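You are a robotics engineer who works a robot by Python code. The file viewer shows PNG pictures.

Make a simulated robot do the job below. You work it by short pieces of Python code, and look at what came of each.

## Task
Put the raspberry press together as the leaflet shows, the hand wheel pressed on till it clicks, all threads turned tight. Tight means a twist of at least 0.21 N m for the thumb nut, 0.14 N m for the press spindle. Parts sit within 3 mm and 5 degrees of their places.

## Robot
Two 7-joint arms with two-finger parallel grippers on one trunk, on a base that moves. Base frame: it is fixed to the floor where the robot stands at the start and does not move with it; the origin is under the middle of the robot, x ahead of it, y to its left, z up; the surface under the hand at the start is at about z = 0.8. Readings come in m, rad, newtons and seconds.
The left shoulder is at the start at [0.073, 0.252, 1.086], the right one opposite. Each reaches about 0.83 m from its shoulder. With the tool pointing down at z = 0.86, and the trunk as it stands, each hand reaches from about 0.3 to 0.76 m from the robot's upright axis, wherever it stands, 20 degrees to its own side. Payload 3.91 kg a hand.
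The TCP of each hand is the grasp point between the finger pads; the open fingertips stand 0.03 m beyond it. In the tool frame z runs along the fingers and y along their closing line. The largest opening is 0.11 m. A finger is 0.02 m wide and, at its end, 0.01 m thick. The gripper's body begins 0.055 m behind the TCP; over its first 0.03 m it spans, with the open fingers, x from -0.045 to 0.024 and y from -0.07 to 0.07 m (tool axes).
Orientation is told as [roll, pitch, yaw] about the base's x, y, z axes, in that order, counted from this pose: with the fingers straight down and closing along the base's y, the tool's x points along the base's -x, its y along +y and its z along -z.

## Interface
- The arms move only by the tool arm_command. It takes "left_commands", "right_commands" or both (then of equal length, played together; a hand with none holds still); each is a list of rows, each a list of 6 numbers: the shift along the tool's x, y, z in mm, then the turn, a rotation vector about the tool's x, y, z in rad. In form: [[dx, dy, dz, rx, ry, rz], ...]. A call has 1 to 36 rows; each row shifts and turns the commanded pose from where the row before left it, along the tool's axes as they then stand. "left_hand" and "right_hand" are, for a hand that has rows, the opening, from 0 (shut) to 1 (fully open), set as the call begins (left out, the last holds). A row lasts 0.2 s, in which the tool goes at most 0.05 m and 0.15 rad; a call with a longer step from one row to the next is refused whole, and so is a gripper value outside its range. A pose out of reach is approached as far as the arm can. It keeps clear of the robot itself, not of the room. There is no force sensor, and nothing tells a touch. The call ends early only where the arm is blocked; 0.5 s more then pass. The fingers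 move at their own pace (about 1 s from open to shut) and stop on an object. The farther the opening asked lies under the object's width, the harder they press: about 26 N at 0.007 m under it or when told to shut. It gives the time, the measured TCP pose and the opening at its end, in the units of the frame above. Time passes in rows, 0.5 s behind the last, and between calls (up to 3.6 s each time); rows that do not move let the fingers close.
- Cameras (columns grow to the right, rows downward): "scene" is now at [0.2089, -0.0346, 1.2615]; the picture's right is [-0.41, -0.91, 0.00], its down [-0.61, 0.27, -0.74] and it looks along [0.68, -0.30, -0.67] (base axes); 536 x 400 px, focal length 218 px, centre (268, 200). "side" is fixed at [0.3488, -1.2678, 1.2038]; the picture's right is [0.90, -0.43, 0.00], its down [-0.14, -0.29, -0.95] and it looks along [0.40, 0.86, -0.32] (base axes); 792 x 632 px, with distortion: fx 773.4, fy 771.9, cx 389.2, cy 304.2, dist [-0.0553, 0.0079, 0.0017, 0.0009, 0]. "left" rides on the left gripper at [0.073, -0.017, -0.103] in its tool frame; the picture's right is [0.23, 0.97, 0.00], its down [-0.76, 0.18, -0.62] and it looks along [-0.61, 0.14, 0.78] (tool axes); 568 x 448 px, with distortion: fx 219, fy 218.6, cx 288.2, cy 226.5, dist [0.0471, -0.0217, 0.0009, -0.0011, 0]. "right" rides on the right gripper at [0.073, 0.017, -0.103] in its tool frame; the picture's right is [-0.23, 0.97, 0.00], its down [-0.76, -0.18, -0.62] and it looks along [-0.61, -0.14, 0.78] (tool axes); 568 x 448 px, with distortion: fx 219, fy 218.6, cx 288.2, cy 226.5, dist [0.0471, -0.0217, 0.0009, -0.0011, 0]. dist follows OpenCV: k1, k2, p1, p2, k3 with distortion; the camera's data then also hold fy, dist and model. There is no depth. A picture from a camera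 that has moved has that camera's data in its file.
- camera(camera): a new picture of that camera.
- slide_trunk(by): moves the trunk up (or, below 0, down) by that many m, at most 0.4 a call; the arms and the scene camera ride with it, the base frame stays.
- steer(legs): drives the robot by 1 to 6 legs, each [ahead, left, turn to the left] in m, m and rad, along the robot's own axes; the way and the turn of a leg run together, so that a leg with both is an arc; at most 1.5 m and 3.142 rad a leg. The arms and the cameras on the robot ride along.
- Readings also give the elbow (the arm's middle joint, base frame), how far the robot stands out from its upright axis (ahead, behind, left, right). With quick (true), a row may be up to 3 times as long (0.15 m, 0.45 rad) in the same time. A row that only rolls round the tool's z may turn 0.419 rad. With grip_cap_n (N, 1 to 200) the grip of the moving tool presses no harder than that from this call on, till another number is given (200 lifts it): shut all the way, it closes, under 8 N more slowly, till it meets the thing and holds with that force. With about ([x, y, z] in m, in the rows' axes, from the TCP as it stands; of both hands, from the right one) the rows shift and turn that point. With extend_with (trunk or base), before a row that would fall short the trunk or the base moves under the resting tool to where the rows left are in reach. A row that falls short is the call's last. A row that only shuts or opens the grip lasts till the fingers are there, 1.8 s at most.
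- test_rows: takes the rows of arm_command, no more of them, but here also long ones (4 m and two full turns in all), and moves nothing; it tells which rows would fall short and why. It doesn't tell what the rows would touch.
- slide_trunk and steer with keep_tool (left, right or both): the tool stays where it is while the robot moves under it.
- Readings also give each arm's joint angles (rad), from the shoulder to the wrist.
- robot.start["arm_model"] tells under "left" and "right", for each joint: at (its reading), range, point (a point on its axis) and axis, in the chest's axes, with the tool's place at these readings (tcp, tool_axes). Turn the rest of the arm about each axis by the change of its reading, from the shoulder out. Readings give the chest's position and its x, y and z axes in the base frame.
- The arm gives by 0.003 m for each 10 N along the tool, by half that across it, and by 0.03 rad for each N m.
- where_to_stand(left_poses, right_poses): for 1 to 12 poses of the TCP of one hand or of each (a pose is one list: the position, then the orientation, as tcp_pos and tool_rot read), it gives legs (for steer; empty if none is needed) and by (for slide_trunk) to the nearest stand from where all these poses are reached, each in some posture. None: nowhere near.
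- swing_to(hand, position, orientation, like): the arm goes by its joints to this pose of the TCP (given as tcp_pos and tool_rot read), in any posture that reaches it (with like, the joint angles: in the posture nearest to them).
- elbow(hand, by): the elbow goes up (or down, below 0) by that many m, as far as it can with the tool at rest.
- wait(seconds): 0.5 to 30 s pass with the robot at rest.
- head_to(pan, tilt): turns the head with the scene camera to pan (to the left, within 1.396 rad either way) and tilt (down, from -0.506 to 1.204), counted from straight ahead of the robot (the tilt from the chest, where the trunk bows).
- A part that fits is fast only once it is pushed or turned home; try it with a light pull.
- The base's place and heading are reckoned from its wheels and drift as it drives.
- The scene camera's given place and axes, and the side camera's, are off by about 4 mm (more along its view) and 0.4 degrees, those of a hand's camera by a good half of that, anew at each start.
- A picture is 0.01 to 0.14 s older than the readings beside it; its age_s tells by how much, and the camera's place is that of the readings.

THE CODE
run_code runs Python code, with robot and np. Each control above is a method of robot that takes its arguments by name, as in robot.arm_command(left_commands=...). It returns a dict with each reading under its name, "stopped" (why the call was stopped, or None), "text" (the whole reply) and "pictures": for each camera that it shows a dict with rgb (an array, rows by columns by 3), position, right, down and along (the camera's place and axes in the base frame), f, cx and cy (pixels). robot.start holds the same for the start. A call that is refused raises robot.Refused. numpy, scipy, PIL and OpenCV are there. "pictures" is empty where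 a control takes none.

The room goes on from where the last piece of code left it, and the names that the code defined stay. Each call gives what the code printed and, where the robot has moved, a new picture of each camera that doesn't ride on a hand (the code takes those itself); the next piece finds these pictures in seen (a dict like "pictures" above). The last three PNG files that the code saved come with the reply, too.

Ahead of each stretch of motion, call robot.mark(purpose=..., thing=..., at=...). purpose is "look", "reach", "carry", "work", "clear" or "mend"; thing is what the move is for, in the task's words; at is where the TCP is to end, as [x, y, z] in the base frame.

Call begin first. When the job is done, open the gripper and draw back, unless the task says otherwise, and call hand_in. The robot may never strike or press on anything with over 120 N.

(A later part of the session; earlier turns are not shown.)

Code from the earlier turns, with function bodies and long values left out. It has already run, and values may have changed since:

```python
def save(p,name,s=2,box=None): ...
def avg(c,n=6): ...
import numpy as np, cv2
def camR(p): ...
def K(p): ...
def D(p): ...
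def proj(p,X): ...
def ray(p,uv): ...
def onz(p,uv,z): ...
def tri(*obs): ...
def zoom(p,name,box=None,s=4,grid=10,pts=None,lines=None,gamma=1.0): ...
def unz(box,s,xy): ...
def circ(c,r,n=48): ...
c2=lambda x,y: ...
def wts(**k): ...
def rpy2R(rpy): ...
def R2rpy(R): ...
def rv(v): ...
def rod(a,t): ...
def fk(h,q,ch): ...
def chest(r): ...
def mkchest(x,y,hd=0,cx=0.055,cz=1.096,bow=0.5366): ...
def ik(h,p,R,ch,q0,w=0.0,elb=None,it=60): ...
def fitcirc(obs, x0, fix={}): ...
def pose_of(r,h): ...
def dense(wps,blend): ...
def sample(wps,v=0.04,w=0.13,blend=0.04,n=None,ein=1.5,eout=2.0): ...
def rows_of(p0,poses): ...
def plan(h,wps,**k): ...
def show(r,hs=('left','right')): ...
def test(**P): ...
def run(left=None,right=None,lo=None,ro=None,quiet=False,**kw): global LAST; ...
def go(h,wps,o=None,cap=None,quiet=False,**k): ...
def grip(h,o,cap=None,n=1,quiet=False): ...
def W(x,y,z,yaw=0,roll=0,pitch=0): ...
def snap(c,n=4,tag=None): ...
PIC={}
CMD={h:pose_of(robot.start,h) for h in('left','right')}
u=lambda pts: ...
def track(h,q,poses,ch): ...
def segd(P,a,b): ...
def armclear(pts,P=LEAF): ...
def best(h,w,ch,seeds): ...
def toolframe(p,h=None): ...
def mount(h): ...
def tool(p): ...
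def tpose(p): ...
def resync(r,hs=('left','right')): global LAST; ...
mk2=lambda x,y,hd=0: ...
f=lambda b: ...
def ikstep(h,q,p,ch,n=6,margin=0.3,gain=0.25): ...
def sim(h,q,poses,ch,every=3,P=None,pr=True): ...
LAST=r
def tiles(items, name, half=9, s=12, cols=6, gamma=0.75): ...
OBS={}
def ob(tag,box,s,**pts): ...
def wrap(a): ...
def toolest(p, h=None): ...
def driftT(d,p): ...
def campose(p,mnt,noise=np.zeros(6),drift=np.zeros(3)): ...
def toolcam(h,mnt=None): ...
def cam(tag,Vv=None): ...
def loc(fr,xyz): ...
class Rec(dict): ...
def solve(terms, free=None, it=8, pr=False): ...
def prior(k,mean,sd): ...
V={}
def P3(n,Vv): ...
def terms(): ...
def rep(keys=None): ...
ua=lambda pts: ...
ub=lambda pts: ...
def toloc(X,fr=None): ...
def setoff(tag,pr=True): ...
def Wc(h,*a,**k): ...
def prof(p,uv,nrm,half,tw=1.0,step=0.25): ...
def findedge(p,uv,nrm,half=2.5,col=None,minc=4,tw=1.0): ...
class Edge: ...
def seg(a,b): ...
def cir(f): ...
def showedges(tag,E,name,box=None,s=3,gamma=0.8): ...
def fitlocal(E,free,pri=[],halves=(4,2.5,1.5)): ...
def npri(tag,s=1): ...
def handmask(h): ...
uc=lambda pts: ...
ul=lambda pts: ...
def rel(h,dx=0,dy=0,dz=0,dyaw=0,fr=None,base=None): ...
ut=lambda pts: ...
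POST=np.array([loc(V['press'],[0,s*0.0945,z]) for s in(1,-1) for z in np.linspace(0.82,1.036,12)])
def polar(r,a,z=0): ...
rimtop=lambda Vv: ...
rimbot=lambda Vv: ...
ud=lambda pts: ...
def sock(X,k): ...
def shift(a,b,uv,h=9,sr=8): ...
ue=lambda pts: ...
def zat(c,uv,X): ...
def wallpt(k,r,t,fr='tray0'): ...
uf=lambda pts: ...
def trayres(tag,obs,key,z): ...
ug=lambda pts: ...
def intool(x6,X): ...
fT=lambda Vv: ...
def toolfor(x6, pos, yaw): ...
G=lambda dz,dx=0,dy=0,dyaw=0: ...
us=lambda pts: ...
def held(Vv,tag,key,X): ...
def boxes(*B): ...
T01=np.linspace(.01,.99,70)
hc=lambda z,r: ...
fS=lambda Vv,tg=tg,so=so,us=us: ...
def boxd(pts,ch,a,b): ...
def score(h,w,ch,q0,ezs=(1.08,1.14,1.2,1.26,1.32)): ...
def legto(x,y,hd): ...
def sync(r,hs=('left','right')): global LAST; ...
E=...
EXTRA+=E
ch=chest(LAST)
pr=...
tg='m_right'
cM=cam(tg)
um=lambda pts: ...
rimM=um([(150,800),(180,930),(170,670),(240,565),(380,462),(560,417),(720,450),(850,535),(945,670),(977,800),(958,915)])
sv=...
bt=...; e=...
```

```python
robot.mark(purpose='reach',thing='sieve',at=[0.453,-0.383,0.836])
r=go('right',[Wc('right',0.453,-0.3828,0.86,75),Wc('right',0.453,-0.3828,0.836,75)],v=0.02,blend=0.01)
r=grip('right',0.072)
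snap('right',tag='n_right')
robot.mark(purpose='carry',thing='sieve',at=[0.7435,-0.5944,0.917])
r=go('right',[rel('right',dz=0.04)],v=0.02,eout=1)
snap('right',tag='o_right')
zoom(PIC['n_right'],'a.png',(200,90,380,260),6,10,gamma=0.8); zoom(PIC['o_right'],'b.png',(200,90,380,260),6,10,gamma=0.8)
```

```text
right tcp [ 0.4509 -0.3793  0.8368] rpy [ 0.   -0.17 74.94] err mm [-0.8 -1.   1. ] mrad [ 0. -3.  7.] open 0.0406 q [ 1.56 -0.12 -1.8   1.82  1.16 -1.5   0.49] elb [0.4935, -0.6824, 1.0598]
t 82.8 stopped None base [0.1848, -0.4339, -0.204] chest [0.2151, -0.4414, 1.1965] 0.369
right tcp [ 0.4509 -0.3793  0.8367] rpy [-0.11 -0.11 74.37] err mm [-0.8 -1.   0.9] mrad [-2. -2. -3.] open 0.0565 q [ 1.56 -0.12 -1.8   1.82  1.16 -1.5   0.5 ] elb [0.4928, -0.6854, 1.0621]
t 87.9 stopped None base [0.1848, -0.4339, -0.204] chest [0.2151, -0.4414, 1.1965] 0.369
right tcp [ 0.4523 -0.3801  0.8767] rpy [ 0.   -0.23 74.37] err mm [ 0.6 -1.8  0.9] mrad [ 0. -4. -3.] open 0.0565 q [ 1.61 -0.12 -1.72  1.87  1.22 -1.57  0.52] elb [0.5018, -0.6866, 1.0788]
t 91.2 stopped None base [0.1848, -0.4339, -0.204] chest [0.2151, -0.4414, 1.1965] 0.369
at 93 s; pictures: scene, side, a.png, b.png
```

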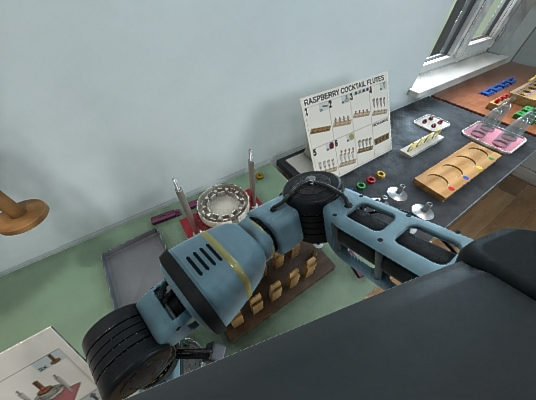

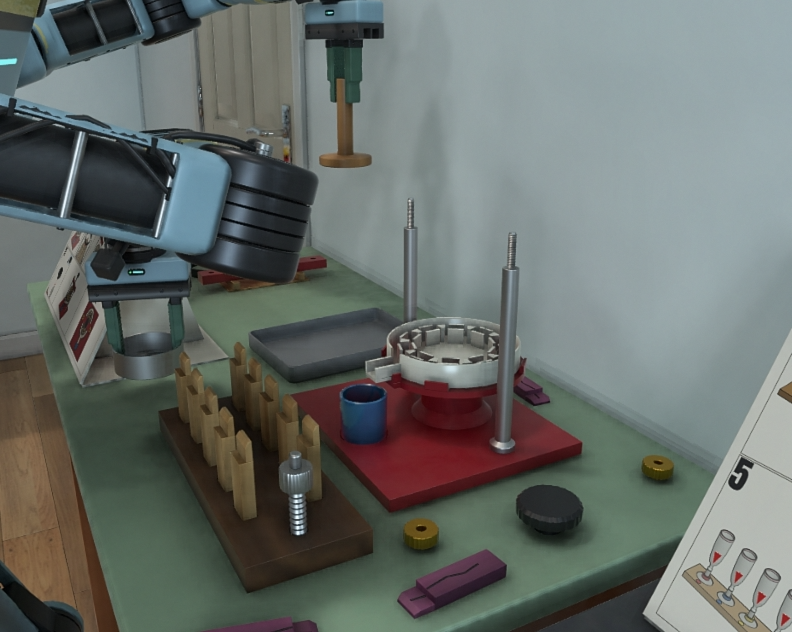

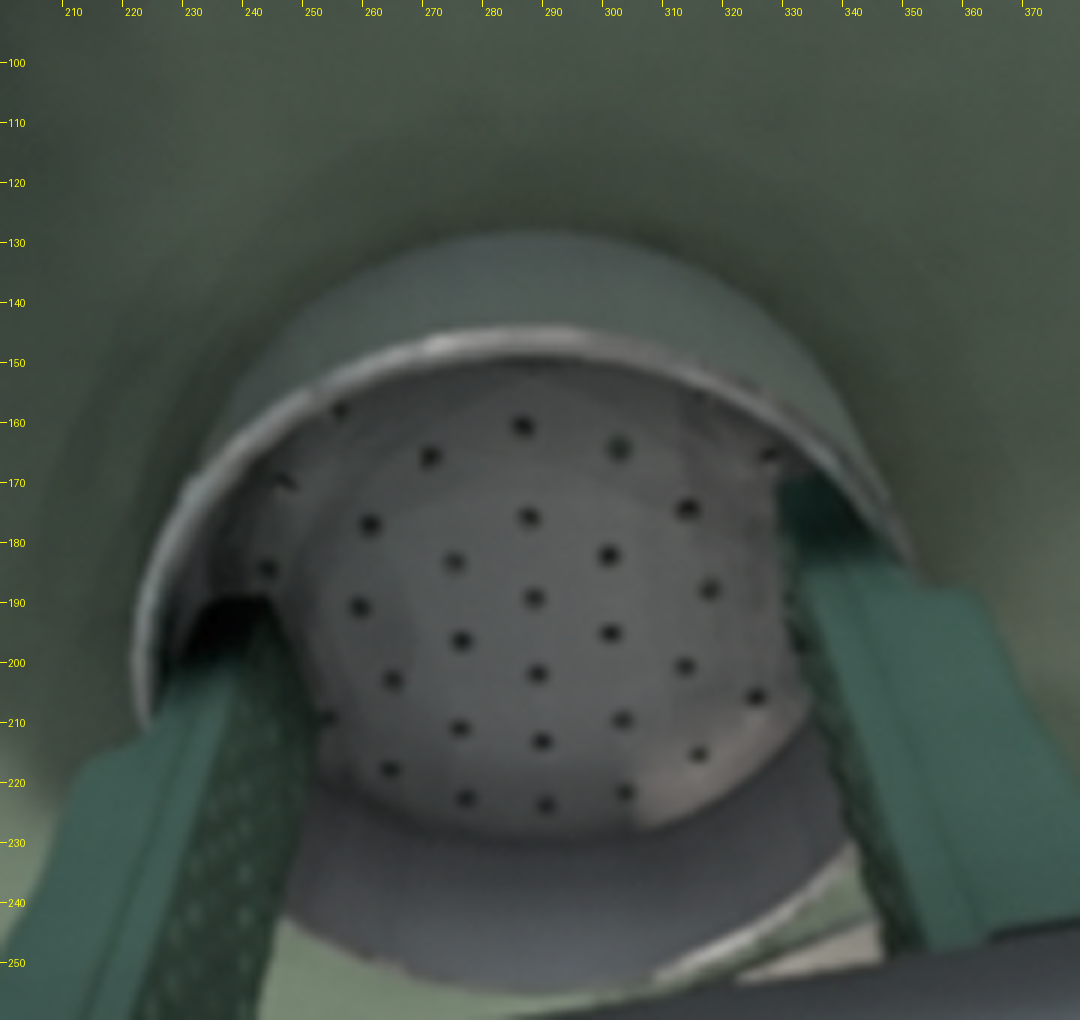

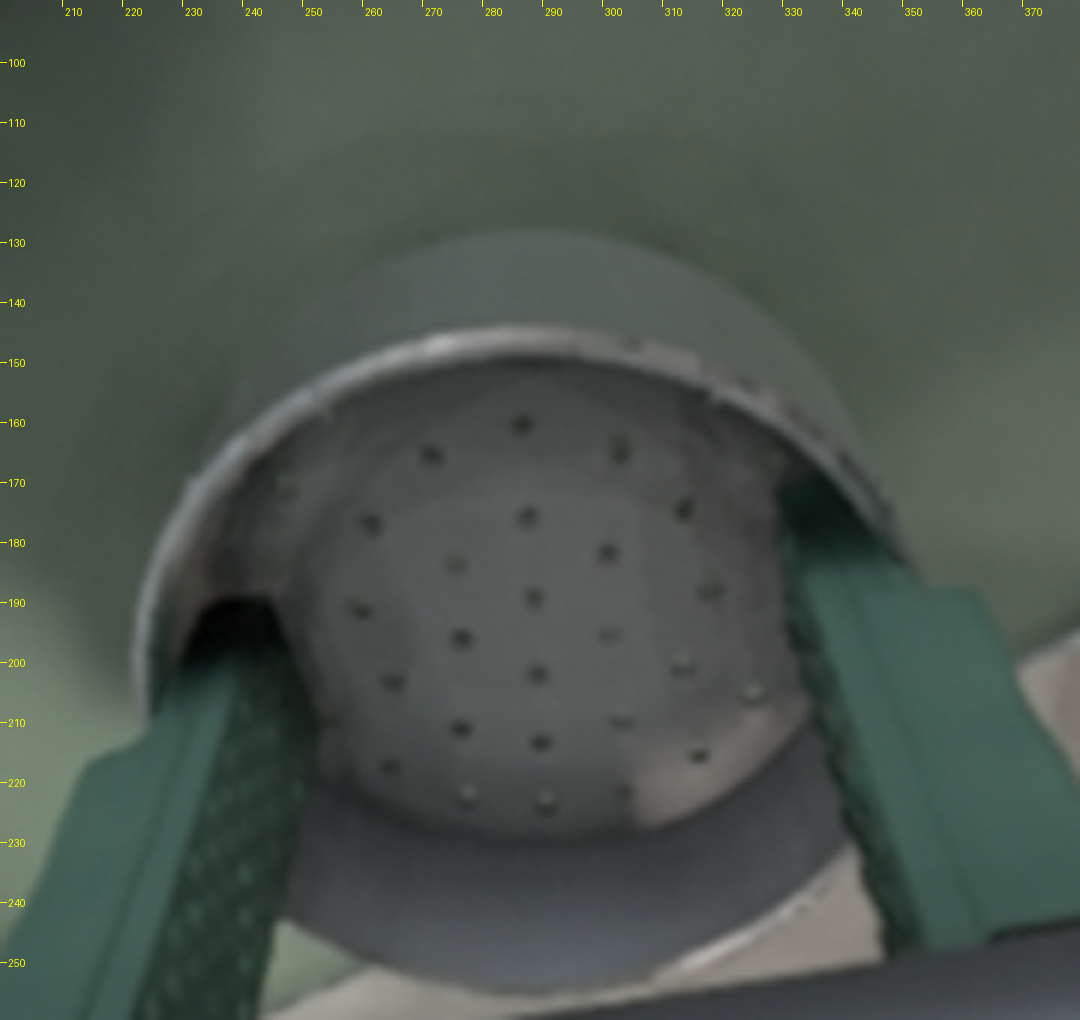

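```python
tc=toolcam('right'); un=lambda pts:unz((200,90),6,pts)
rimT=un([(132,660),(150,565),(200,472),(300,390),(430,336),(540,324),(660,350),(780,405),(880,505),(840,872),(760,935),(680,972),(540,996),(420,978),(290,922)])
print(fitcirc([(tc,rimT)],[0,0,.008,.0405],{'r':.0405}),fitcirc([(tc,rimT)],[0,0,.008,.0405],{'z':.0085}))
botT=un([(300,320),(400,256),(540,229),(680,256),(790,335),(850,415)])
print(fitcirc([(tc,botT)],[0,0,.037,.0405],{'r':.0405,'z':.037}), onz(tc,un((535,597)),0.035))
t0=V['tray'][:2]
pr=plan('right',[rel('right',0,-0.005,0.095),Wc('right',0.62,-0.57,0.975,75),Wc('right',t0[0],t0[1],0.965,75),Wc('right',t0[0],t0[1],0.939,75)],blend=[0.04,0.1,0.02],v=0.038,eout=3)
sim('right',LAST['right_joint angles'],pr,chest(LAST),pr=False); sim('right',LAST['right_joint angles'],pr,chest(LAST),P=POST,pr=False); test(right=pr)
r=run(right=pr)
snap('right',tag='p_right'); snap('side',tag='p_side')
zoom(PIC['p_right'],'a.png',(150,10,450,270),5,10,gamma=0.9);zoom(PIC['p_side'],'b.png',(350,280,540,410),8,10,gamma=0.8)
```

```text
(array([-0.001 , -0.0005,  0.0098,  0.0405]), np.float64(0.3603955731652929)) (array([-0.0001, -0.0003,  0.0085,  0.04  ]), np.float64(0.36039557241538006))
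(array([-0.0006,  0.0003,  0.037 ,  0.0405]), np.float64(0.3430956795783026)) [-0.0002  0.0002  0.035 ]
  min clear 0.099 max err 0.0
  min clear 0.124 max err 0.0
right 15 every row is in reach
right tcp [ 0.7432 -0.5922  0.9376] rpy [ 0.   -0.23 74.37] err mm [ 0.8 -2.1 -1.2] mrad [ 0. -4. -3.] open 0.0565 q [ 1.78  0.17 -1.49  1.14  1.41 -1.55 -0.54] elb [0.5001, -0.7813, 1.1401]
t 98.9 stopped None base [0.1848, -0.4339, -0.204] chest [0.2148, -0.4414, 1.1974] 0.367
at 103 s; pictures: scene, side, a.png, b.png
```

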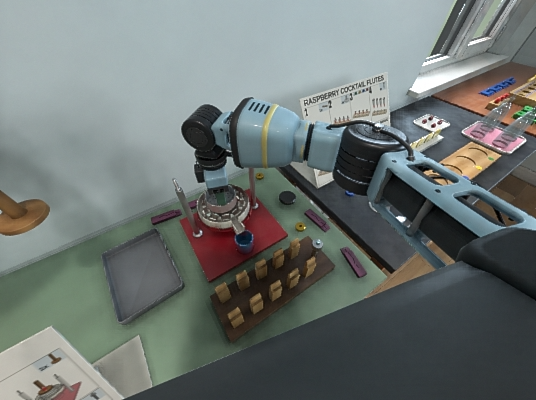

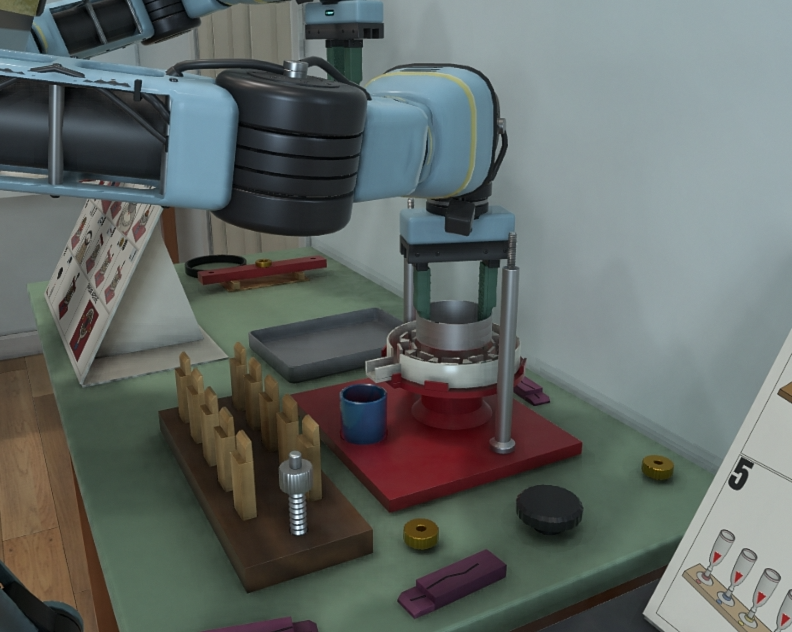

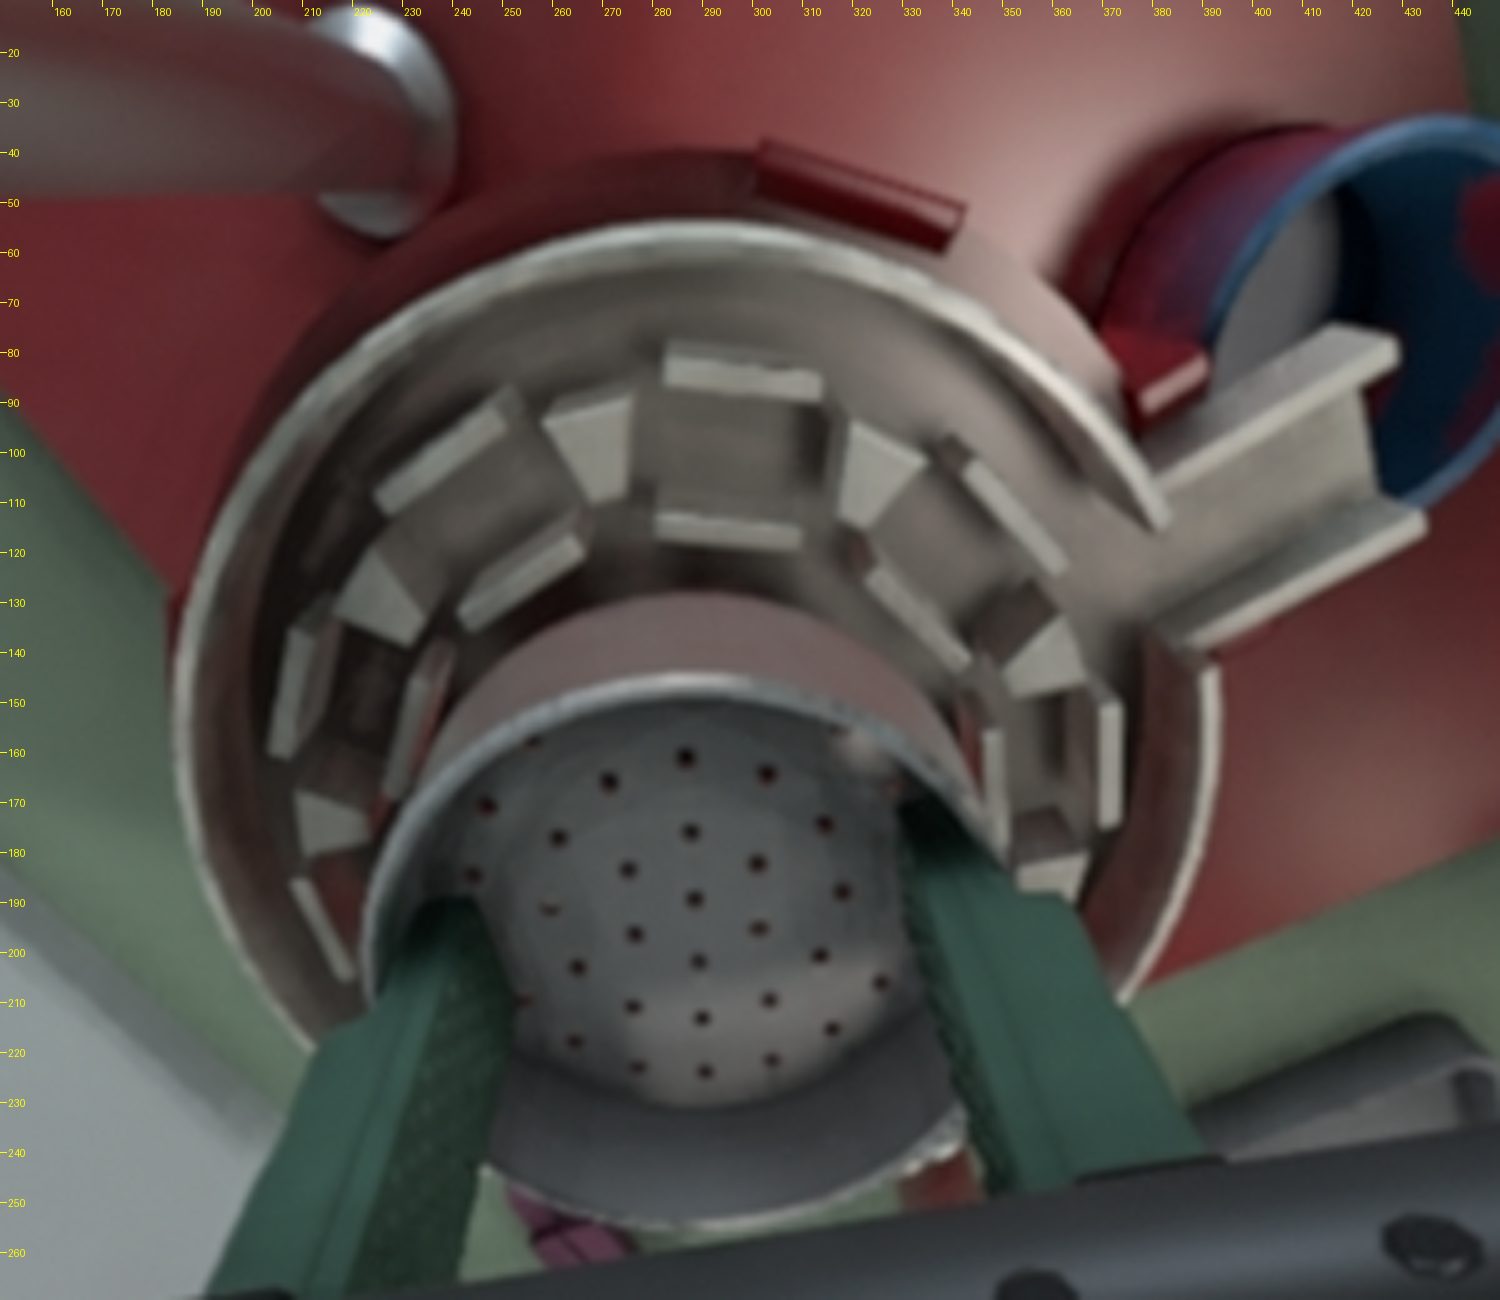

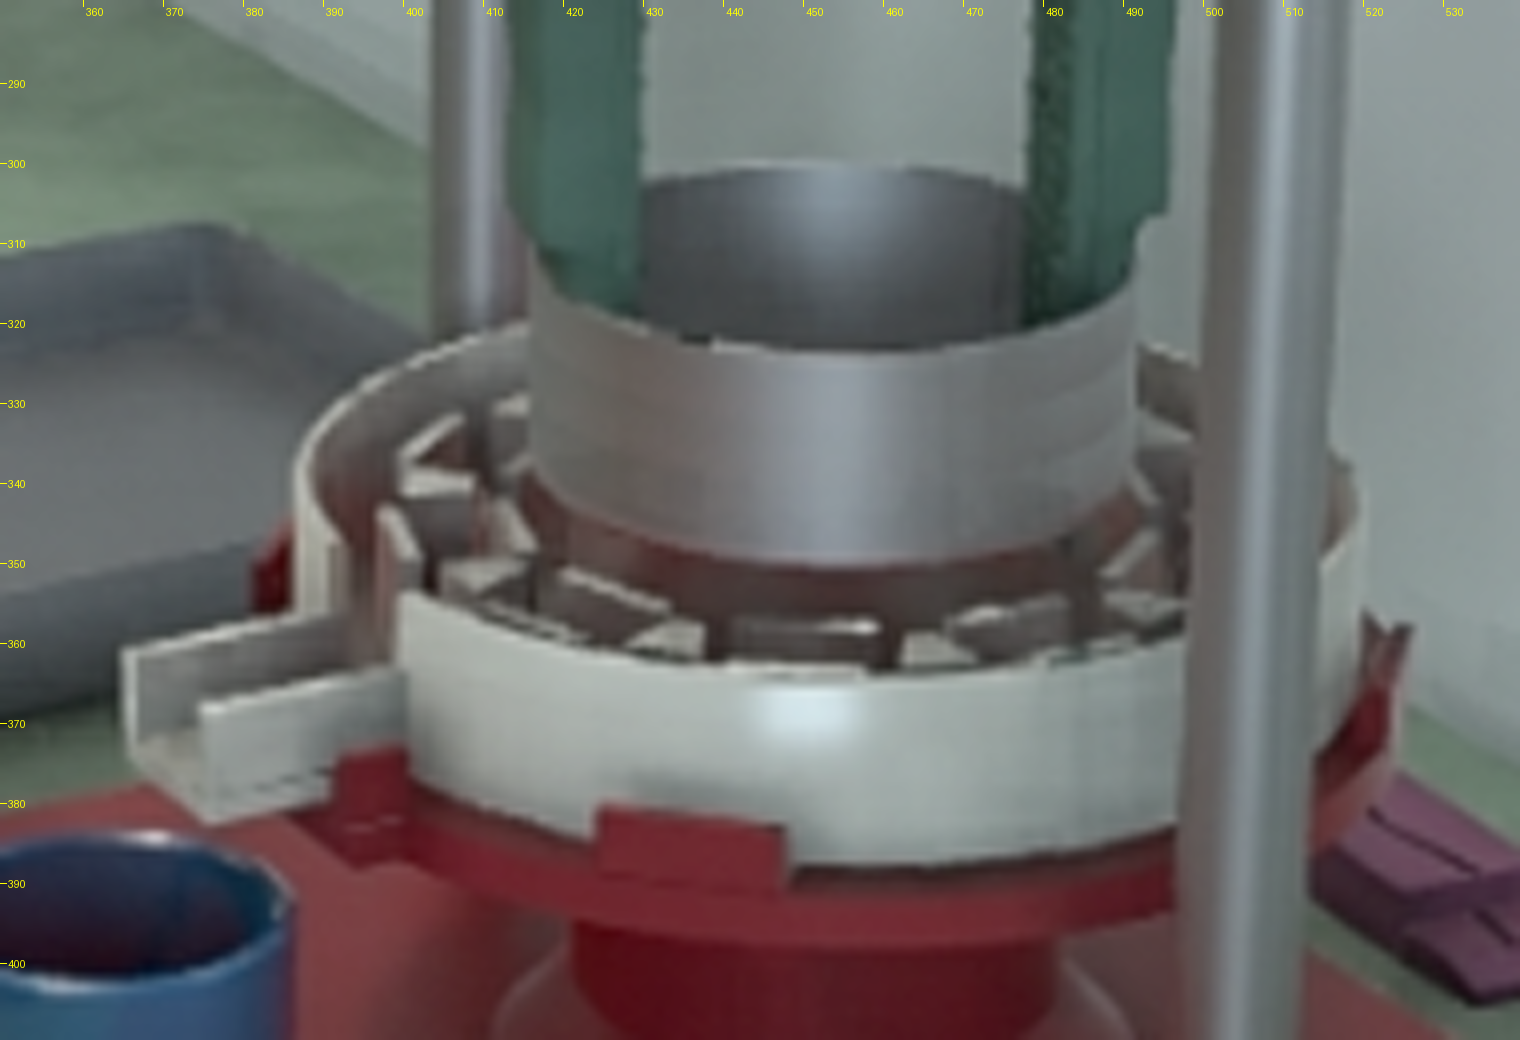

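```python
tg='p_right'; npri(tg)
ob(tg,(150,10),5,to0=(1016,517),to1=(743,379),to2=(441,460),to3=(290,692),to4=(323,928),to9=(1110,765),ti0=(918,618),ti1=(728,531),ti2=(521,583),ti3=(405,736))
E=[Edge(tg,seg('baseFL','baseFR'),T01,mask=boxes((420,4,470,28),(440,110,480,165))),Edge(tg,seg('baseFL','baseBL'),T01,mask=boxes((385,160,460,210))),Edge(tg,seg('baseBR','baseBL'),T01,mask=boxes((125,55,180,122)))]
V['sieveT']=np.array([-0.0005,0,0.037,0,0,0]); V['sdim']=np.array([0.0403,0.0285])
scirc=lambda top:(lambda Vv,t:intool(Vv['sieveT'],np.c_[Vv['sdim'][0]*np.cos(t),Vv['sdim'][0]*np.sin(t),0*t+top*Vv['sdim'][1]]))
def inworld(tag,f):
    def g(Vv,t):
        a,R=cam(tag,Vv)['tool']; return a+f(Vv,t)@R.T
    return g
A360=np.radians(np.arange(0,360,4)); tcf=lambda Vv:toolcam('right',Vv['m_right'])
E+=[Edge(tg,scirc(0),A360,camf=tcf,mask=boxes((245,120,335,146))),Edge(tg,scirc(1),A360,camf=tcf,mask=boxes((218,165,236,205),(250,235,335,258))),
    Edge('p_side',inworld(tg,scirc(0)),A360,mask=boxes((422,343,484,353))),Edge('p_side',inworld(tg,scirc(1)),A360,mask=boxes((432,295,476,304)))]
pri=[prior('sieveT',[0,0,0.037,0,0,0],[.005,.005,.0007,.004,.004,.001]),prior('sdim',[.0403,.0285],[.0005,.0005])]
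solve(terms(),it=2)
for hf in (3,2):
    for e in E: e.find(hf)
    solve(terms()+E+pri,pr=True,it=2)
EXTRA+=E+pri; print([(len(e.t),e.res().std().round(2)) for e in E])
rep(['sieveT','sdim','tray','zp','n_p_right']); setoff(tg)
o=held(V,tg,'sieveT',np.zeros(3)); print('sieve - tray',o-np.r_[V['tray'][:2],V['zp'][0]])
showedges('p_side',E,'b.png',(390,280,520,380),8)
```

```text
cost 195.0 n 1047 unknown 218
cost 194.2 n 1045 unknown 218
[(22, np.float64(0.11)), (25, np.float64(0.16)), (15, np.float64(0.22)), (21, np.float64(0.2)), (31, np.float64(1.42)), (27, np.float64(0.15)), (18, np.float64(0.41))]
sieveT [-0.0002 -0.0003  0.0373 -0.0003  0.0005  0.    ] +- [0.5 0.4 0.5 3.8 3.8 1. ]
sdim [0.0402 0.0283] +- [0.3 0.4]
tray [ 0.7439 -0.5946  3.1879] +- [0.6 0.6 2. ]
zp [0.8736] +- [0.6]
n_p_right [-0.0001  0.0007  0.0007  0.      0.0001  0.0002] +- [0.4 0.4 0.3 0.9 0.9 0.9]
off right [ 2.9 -2.5 -1.6  0.1 -2.6  2.5]
sieve - tray [0.0019 0.0023 0.0263]
at 103 s; pictures: b.png
```

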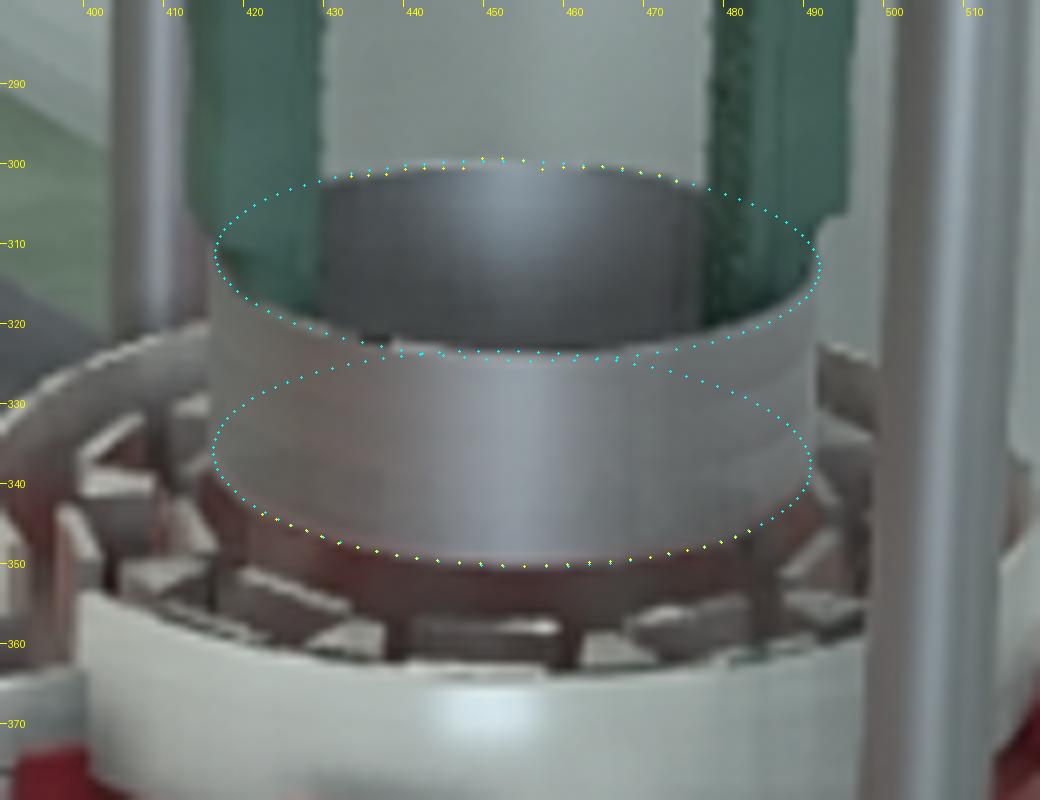

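```python
s1=plan('right',[rel('right',-0.0019,-0.0022,-0.002)],n=2)
s2=sample([s1[-1],rel('right',-0.0019,-0.0022,-0.0208)],v=0.006)
r=run(right=np.r_[s1,s2])
snap('right',tag='q_right'); snap('side',tag='q_side')
a=PIC['p_right']['rgb'];b=PIC['q_right']['rgb']
for uv in [(288,183),(270,195),(305,195)]: print(uv,shift(a,b,uv,h=12,sr=5))
zoom(PIC['q_right'],'a.png',(150,10,450,270),4,10,gamma=0.9);zoom(PIC['q_side'],'b.png',(350,280,540,410),7,10,gamma=0.8)
```

```text
right tcp [ 0.7412 -0.5927  0.9308] rpy [ 0.63 -0.57 74.31] err mm [ 0.7 -0.4 12.8] mrad [ 11. -10.  -4.] open 0.0565 q [ 1.76  0.17 -1.48  1.13  1.4  -1.54 -0.55] elb [0.4986, -0.785, 1.134]
t 106.4 stopped None base [0.1848, -0.434, -0.204] chest [0.2138, -0.441, 1.1973] 0.365
(288, 183) (array([0.0288, 0.1023]), 0.9950030446052551)
(270, 195) (array([0.0123, 0.0522]), 0.9893442392349243)
(305, 195) (array([ 0.0237, -0.1029]), 0.9853904843330383)
at 110 s; pictures: scene, side, a.png, b.png
```

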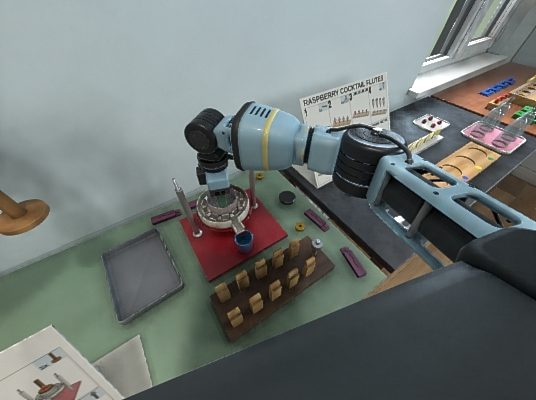

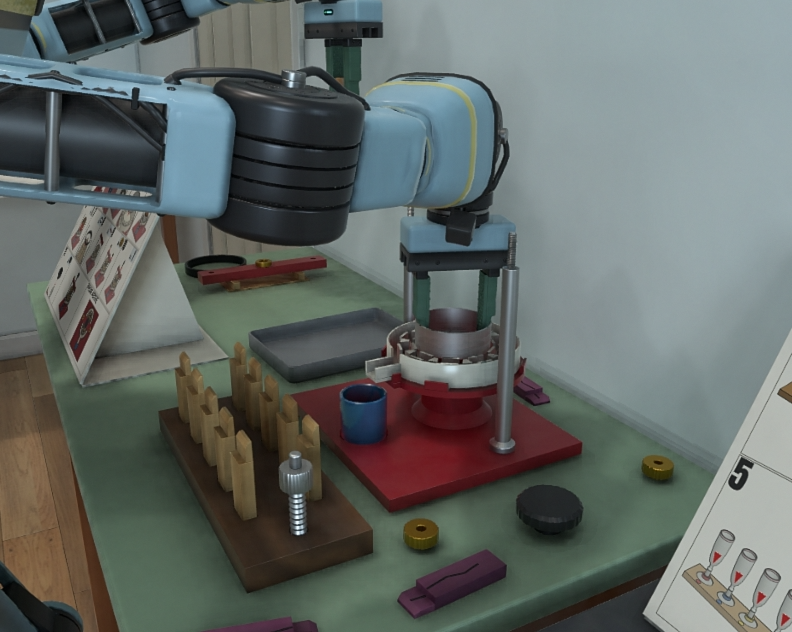

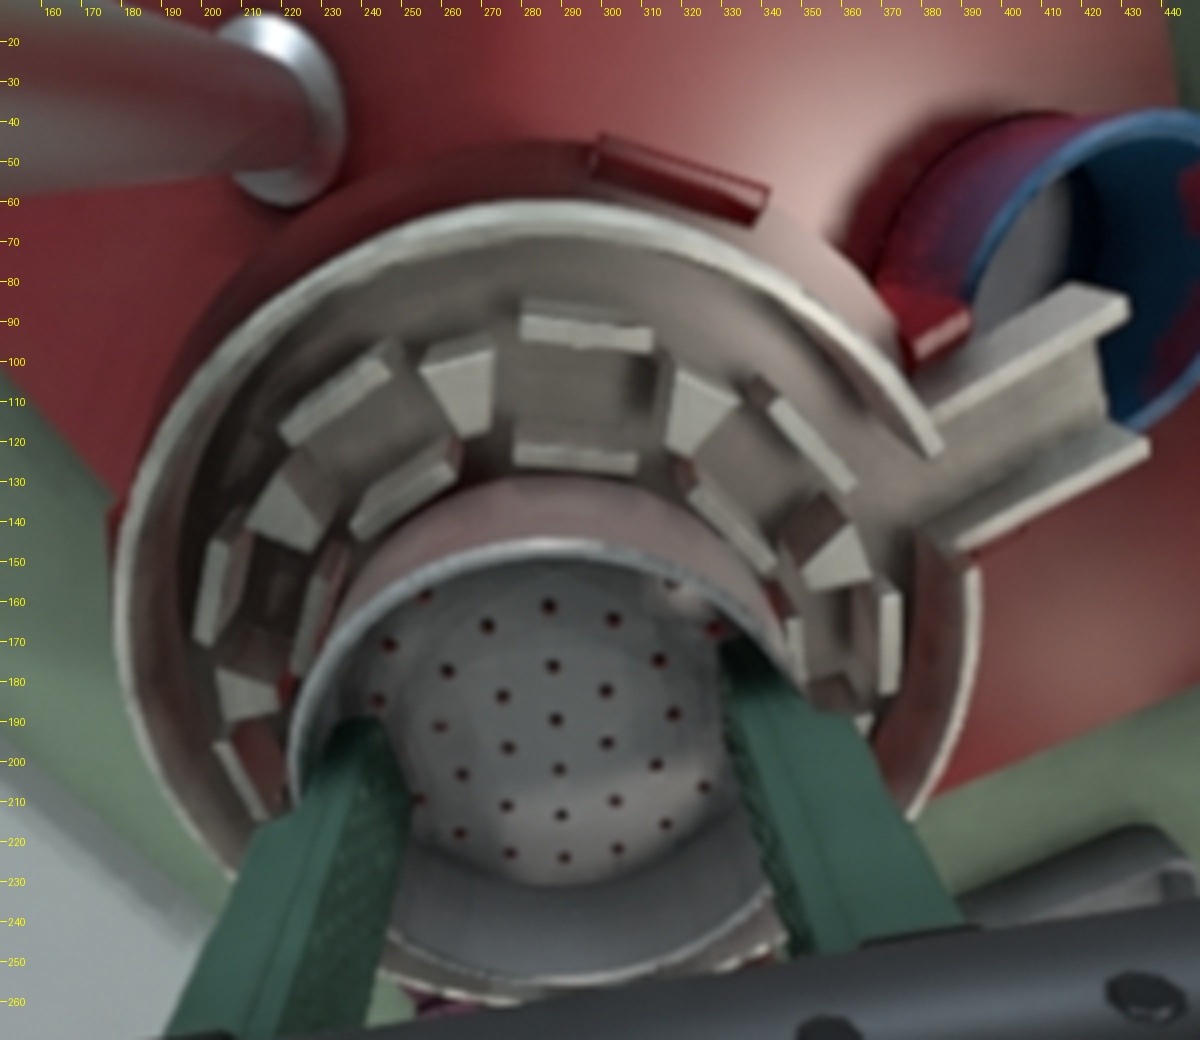

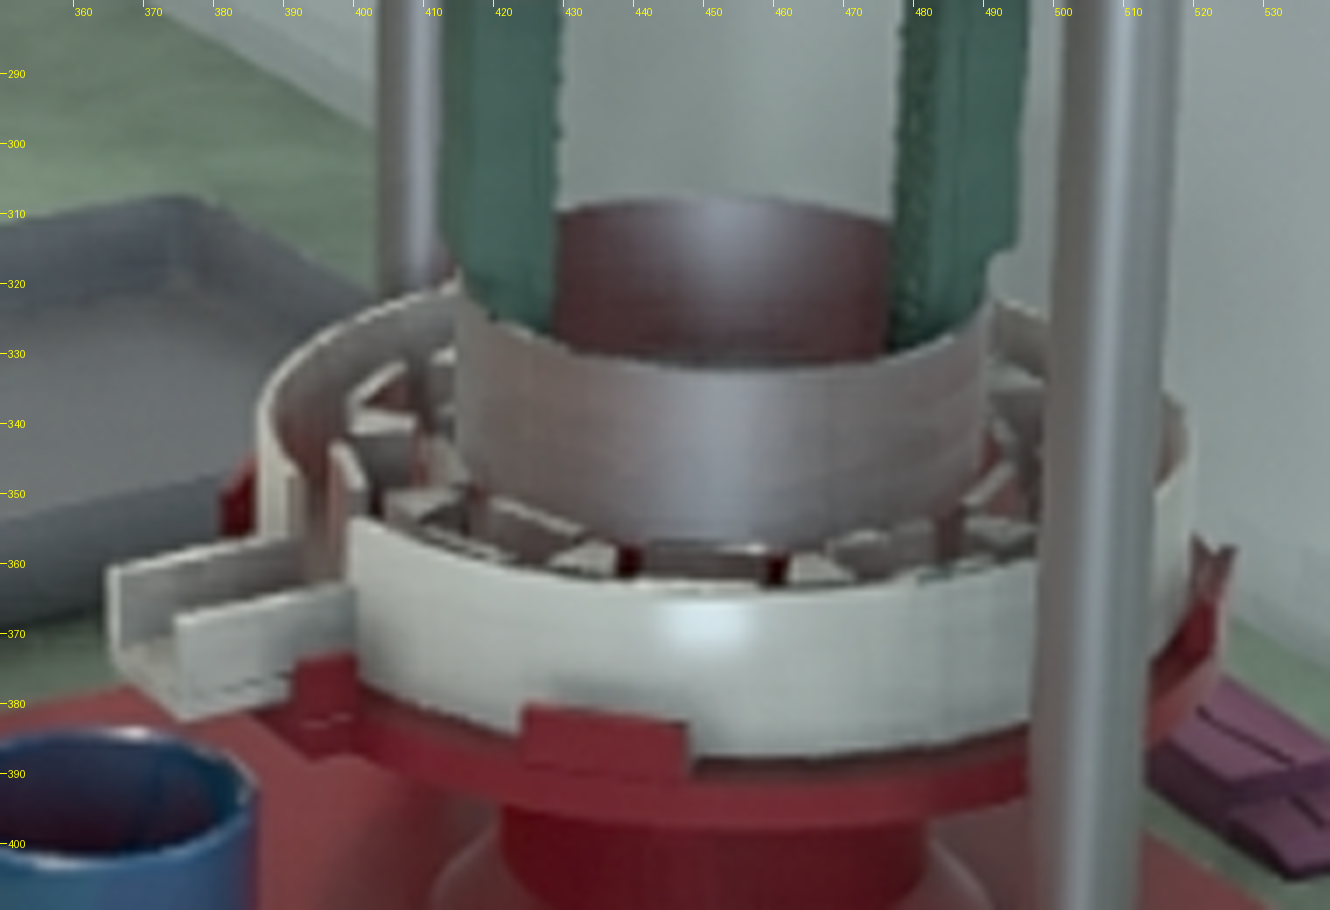

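```python
tg='q_right'; npri(tg)
ob(tg,(150,10),4,to0=(812,445),to1=(586,334),to2=(335,403),to3=(211,592),to4=(242,781),to9=(889,642),ti0=(733,527),ti1=(576,460),ti2=(405,502))
E=[Edge(tg,seg('baseFL','baseFR'),T01,mask=boxes((420,4,470,30),(440,125,480,165))),Edge(tg,seg('baseFL','baseBL'),T01,mask=boxes((390,160,460,212))),Edge(tg,seg('baseBR','baseBL'),T01,mask=boxes((125,66,174,128))),
   Edge('q_side',inworld(tg,scirc(1)),A360,mask=boxes((432,303,476,313)))]
pts=[lambda Vv,n=n,uv=uv:(proj(cam('q_right',Vv),P3(n,Vv))-uv)/0.45 for (t,n),uv in OBS.items() if t==tg]
fitlocal(E,['n_'+tg],pts+[npri(tg,2)],halves=(3,2)); print(V['n_'+tg]); setoff(tg)
o=held(V,tg,'sieveT',np.zeros(3)); print('sieve - tray',o-np.r_[V['tray'][:2],V['zp'][0]], R2rpy(cam(tg)['tool'][1]))
print('side shift of tray',[shift(PIC['p_side']['rgb'],PIC['q_side']['rgb'],uv,h=6,sr=3)[0] for uv in [(372,368),(400,356),(436,384),(363,390)]])
zoom(PIC['q_right'],'a.png',(215,110,365,200),10,10,gamma=0.9,lines=[proj(cam(tg),circ(np.r_[V['tray'][:2],V['zp'][0]+V['tdim'][2]],0.0414))])
zoom(PIC['q_right'],'b.png',(215,205,365,275),10,10,gamma=0.9,lines=[proj(cam(tg),circ(np.r_[V['tray'][:2],V['zp'][0]+V['tdim'][4]],0.0722))])
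```

```text
n [17, 23, 13, 19] rms [0.21, 0.17, 0.14, 0.48]
[-0.0001 -0.0003 -0.0006  0.001   0.0015 -0.0008]
off right [  2.9  -2.5  11.   13.9 -10.5   0.5]
sieve - tray [-0.0004  0.0004  0.0181] [ 0.0136 -0.0107  1.3019]
side shift of tray [array([0.2128, 0.0195]), array([ 0.0515, -0.1002]), array([ 0.0587, -0.1144]), array([-0.2301,  0.2412])]
at 110 s; pictures: a.png, b.png
```

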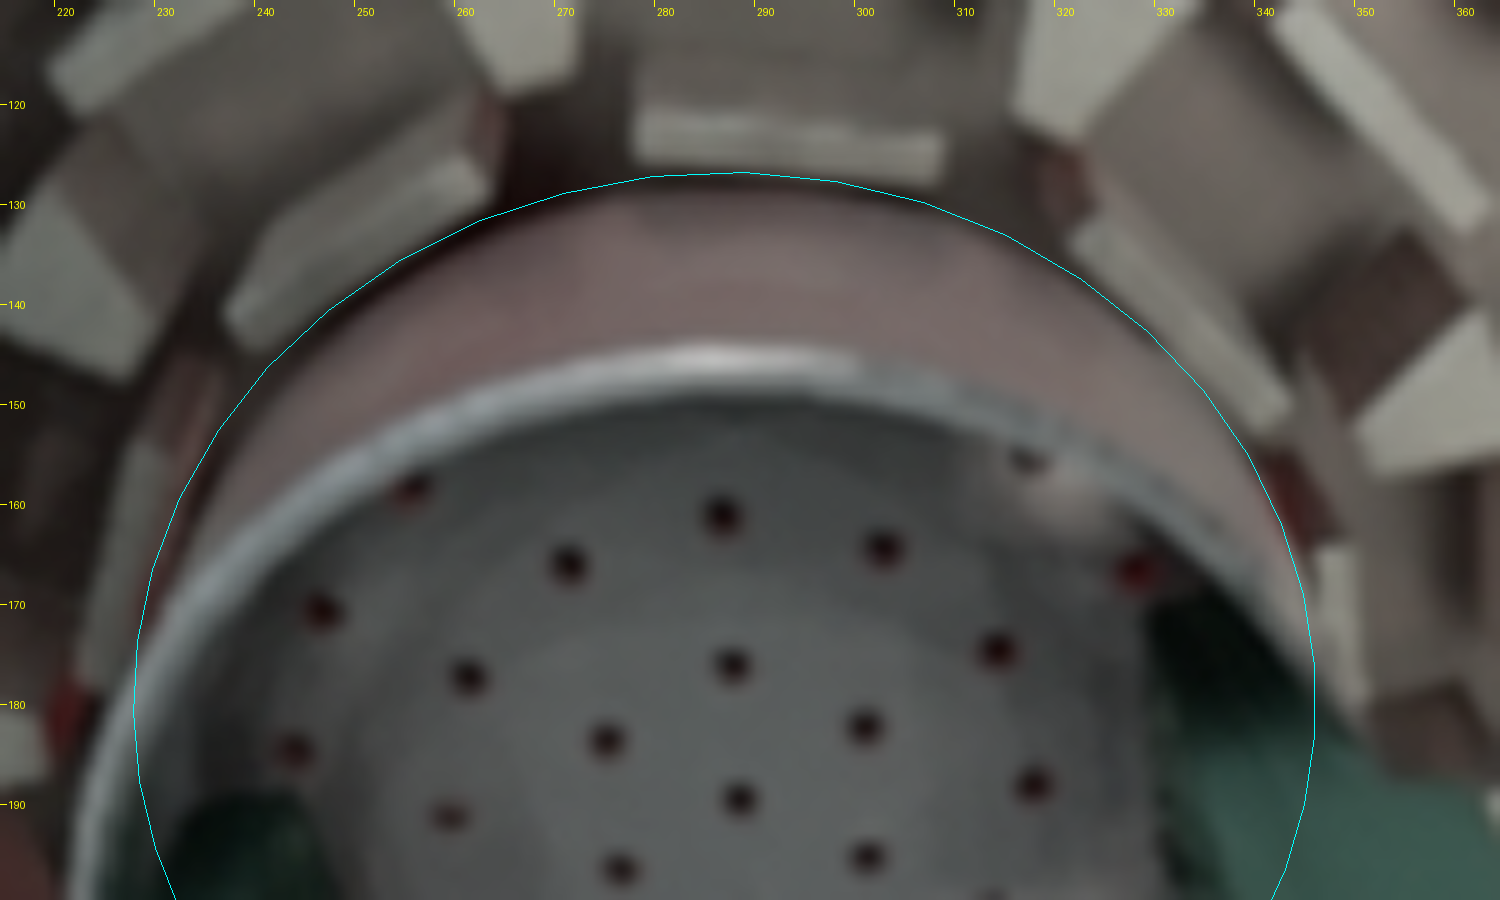

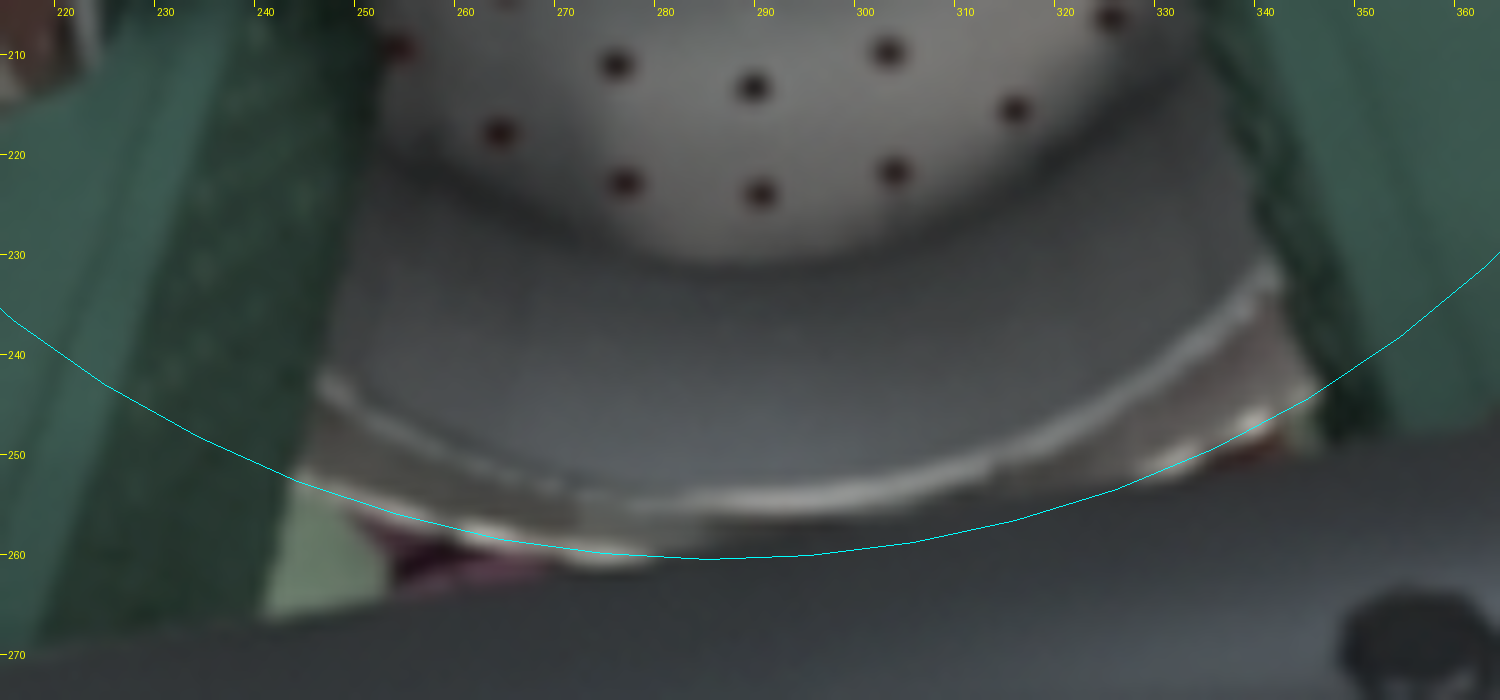

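```python
robot.mark(purpose='mend',thing='sieve',at=[0.7435,-0.595,0.926])
b0=CMD['right'].copy()
P_=[rel('right',0,0,0.008),rel('right',-0.0001,-0.0004,0.015),rel('right',-0.0002,-0.0009,0.0152),rel('right',-0.0002,-0.0009,0.0137,-2),rel('right',-0.0002,-0.0009,0.012,-4),rel('right',-0.0002,-0.0009,0.0105,-6)]
r=run(right=P_)
snap('right',tag='r_right'); snap('side',tag='r_side')
print(tpose(PIC['r_right'])-CMD['right'])
zoom(PIC['r_right'],'a.png',(215,110,365,200),10,10,gamma=0.9);zoom(PIC['r_side'],'b.png',(380,290,530,400),8,10,gamma=0.8)
```

```text
right tcp [ 0.7412 -0.5953  0.93  ] rpy [-0.17 -0.06 68.64] err mm [ 0.9 -2.1  1.5] mrad [-3. -1.  1.] open 0.0565 q [ 1.76  0.18 -1.48  1.16  1.38 -1.55 -0.43] elb [0.4979, -0.7863, 1.1291]
t 112.6 stopped None base [0.1848, -0.4339, -0.204] chest [0.2159, -0.4401, 1.1969] 0.367
[ 0.0001 -0.0018  0.0014 -0.0046  0.0015  0.0007]
at 117 s; pictures: scene, side, a.png, b.png
```

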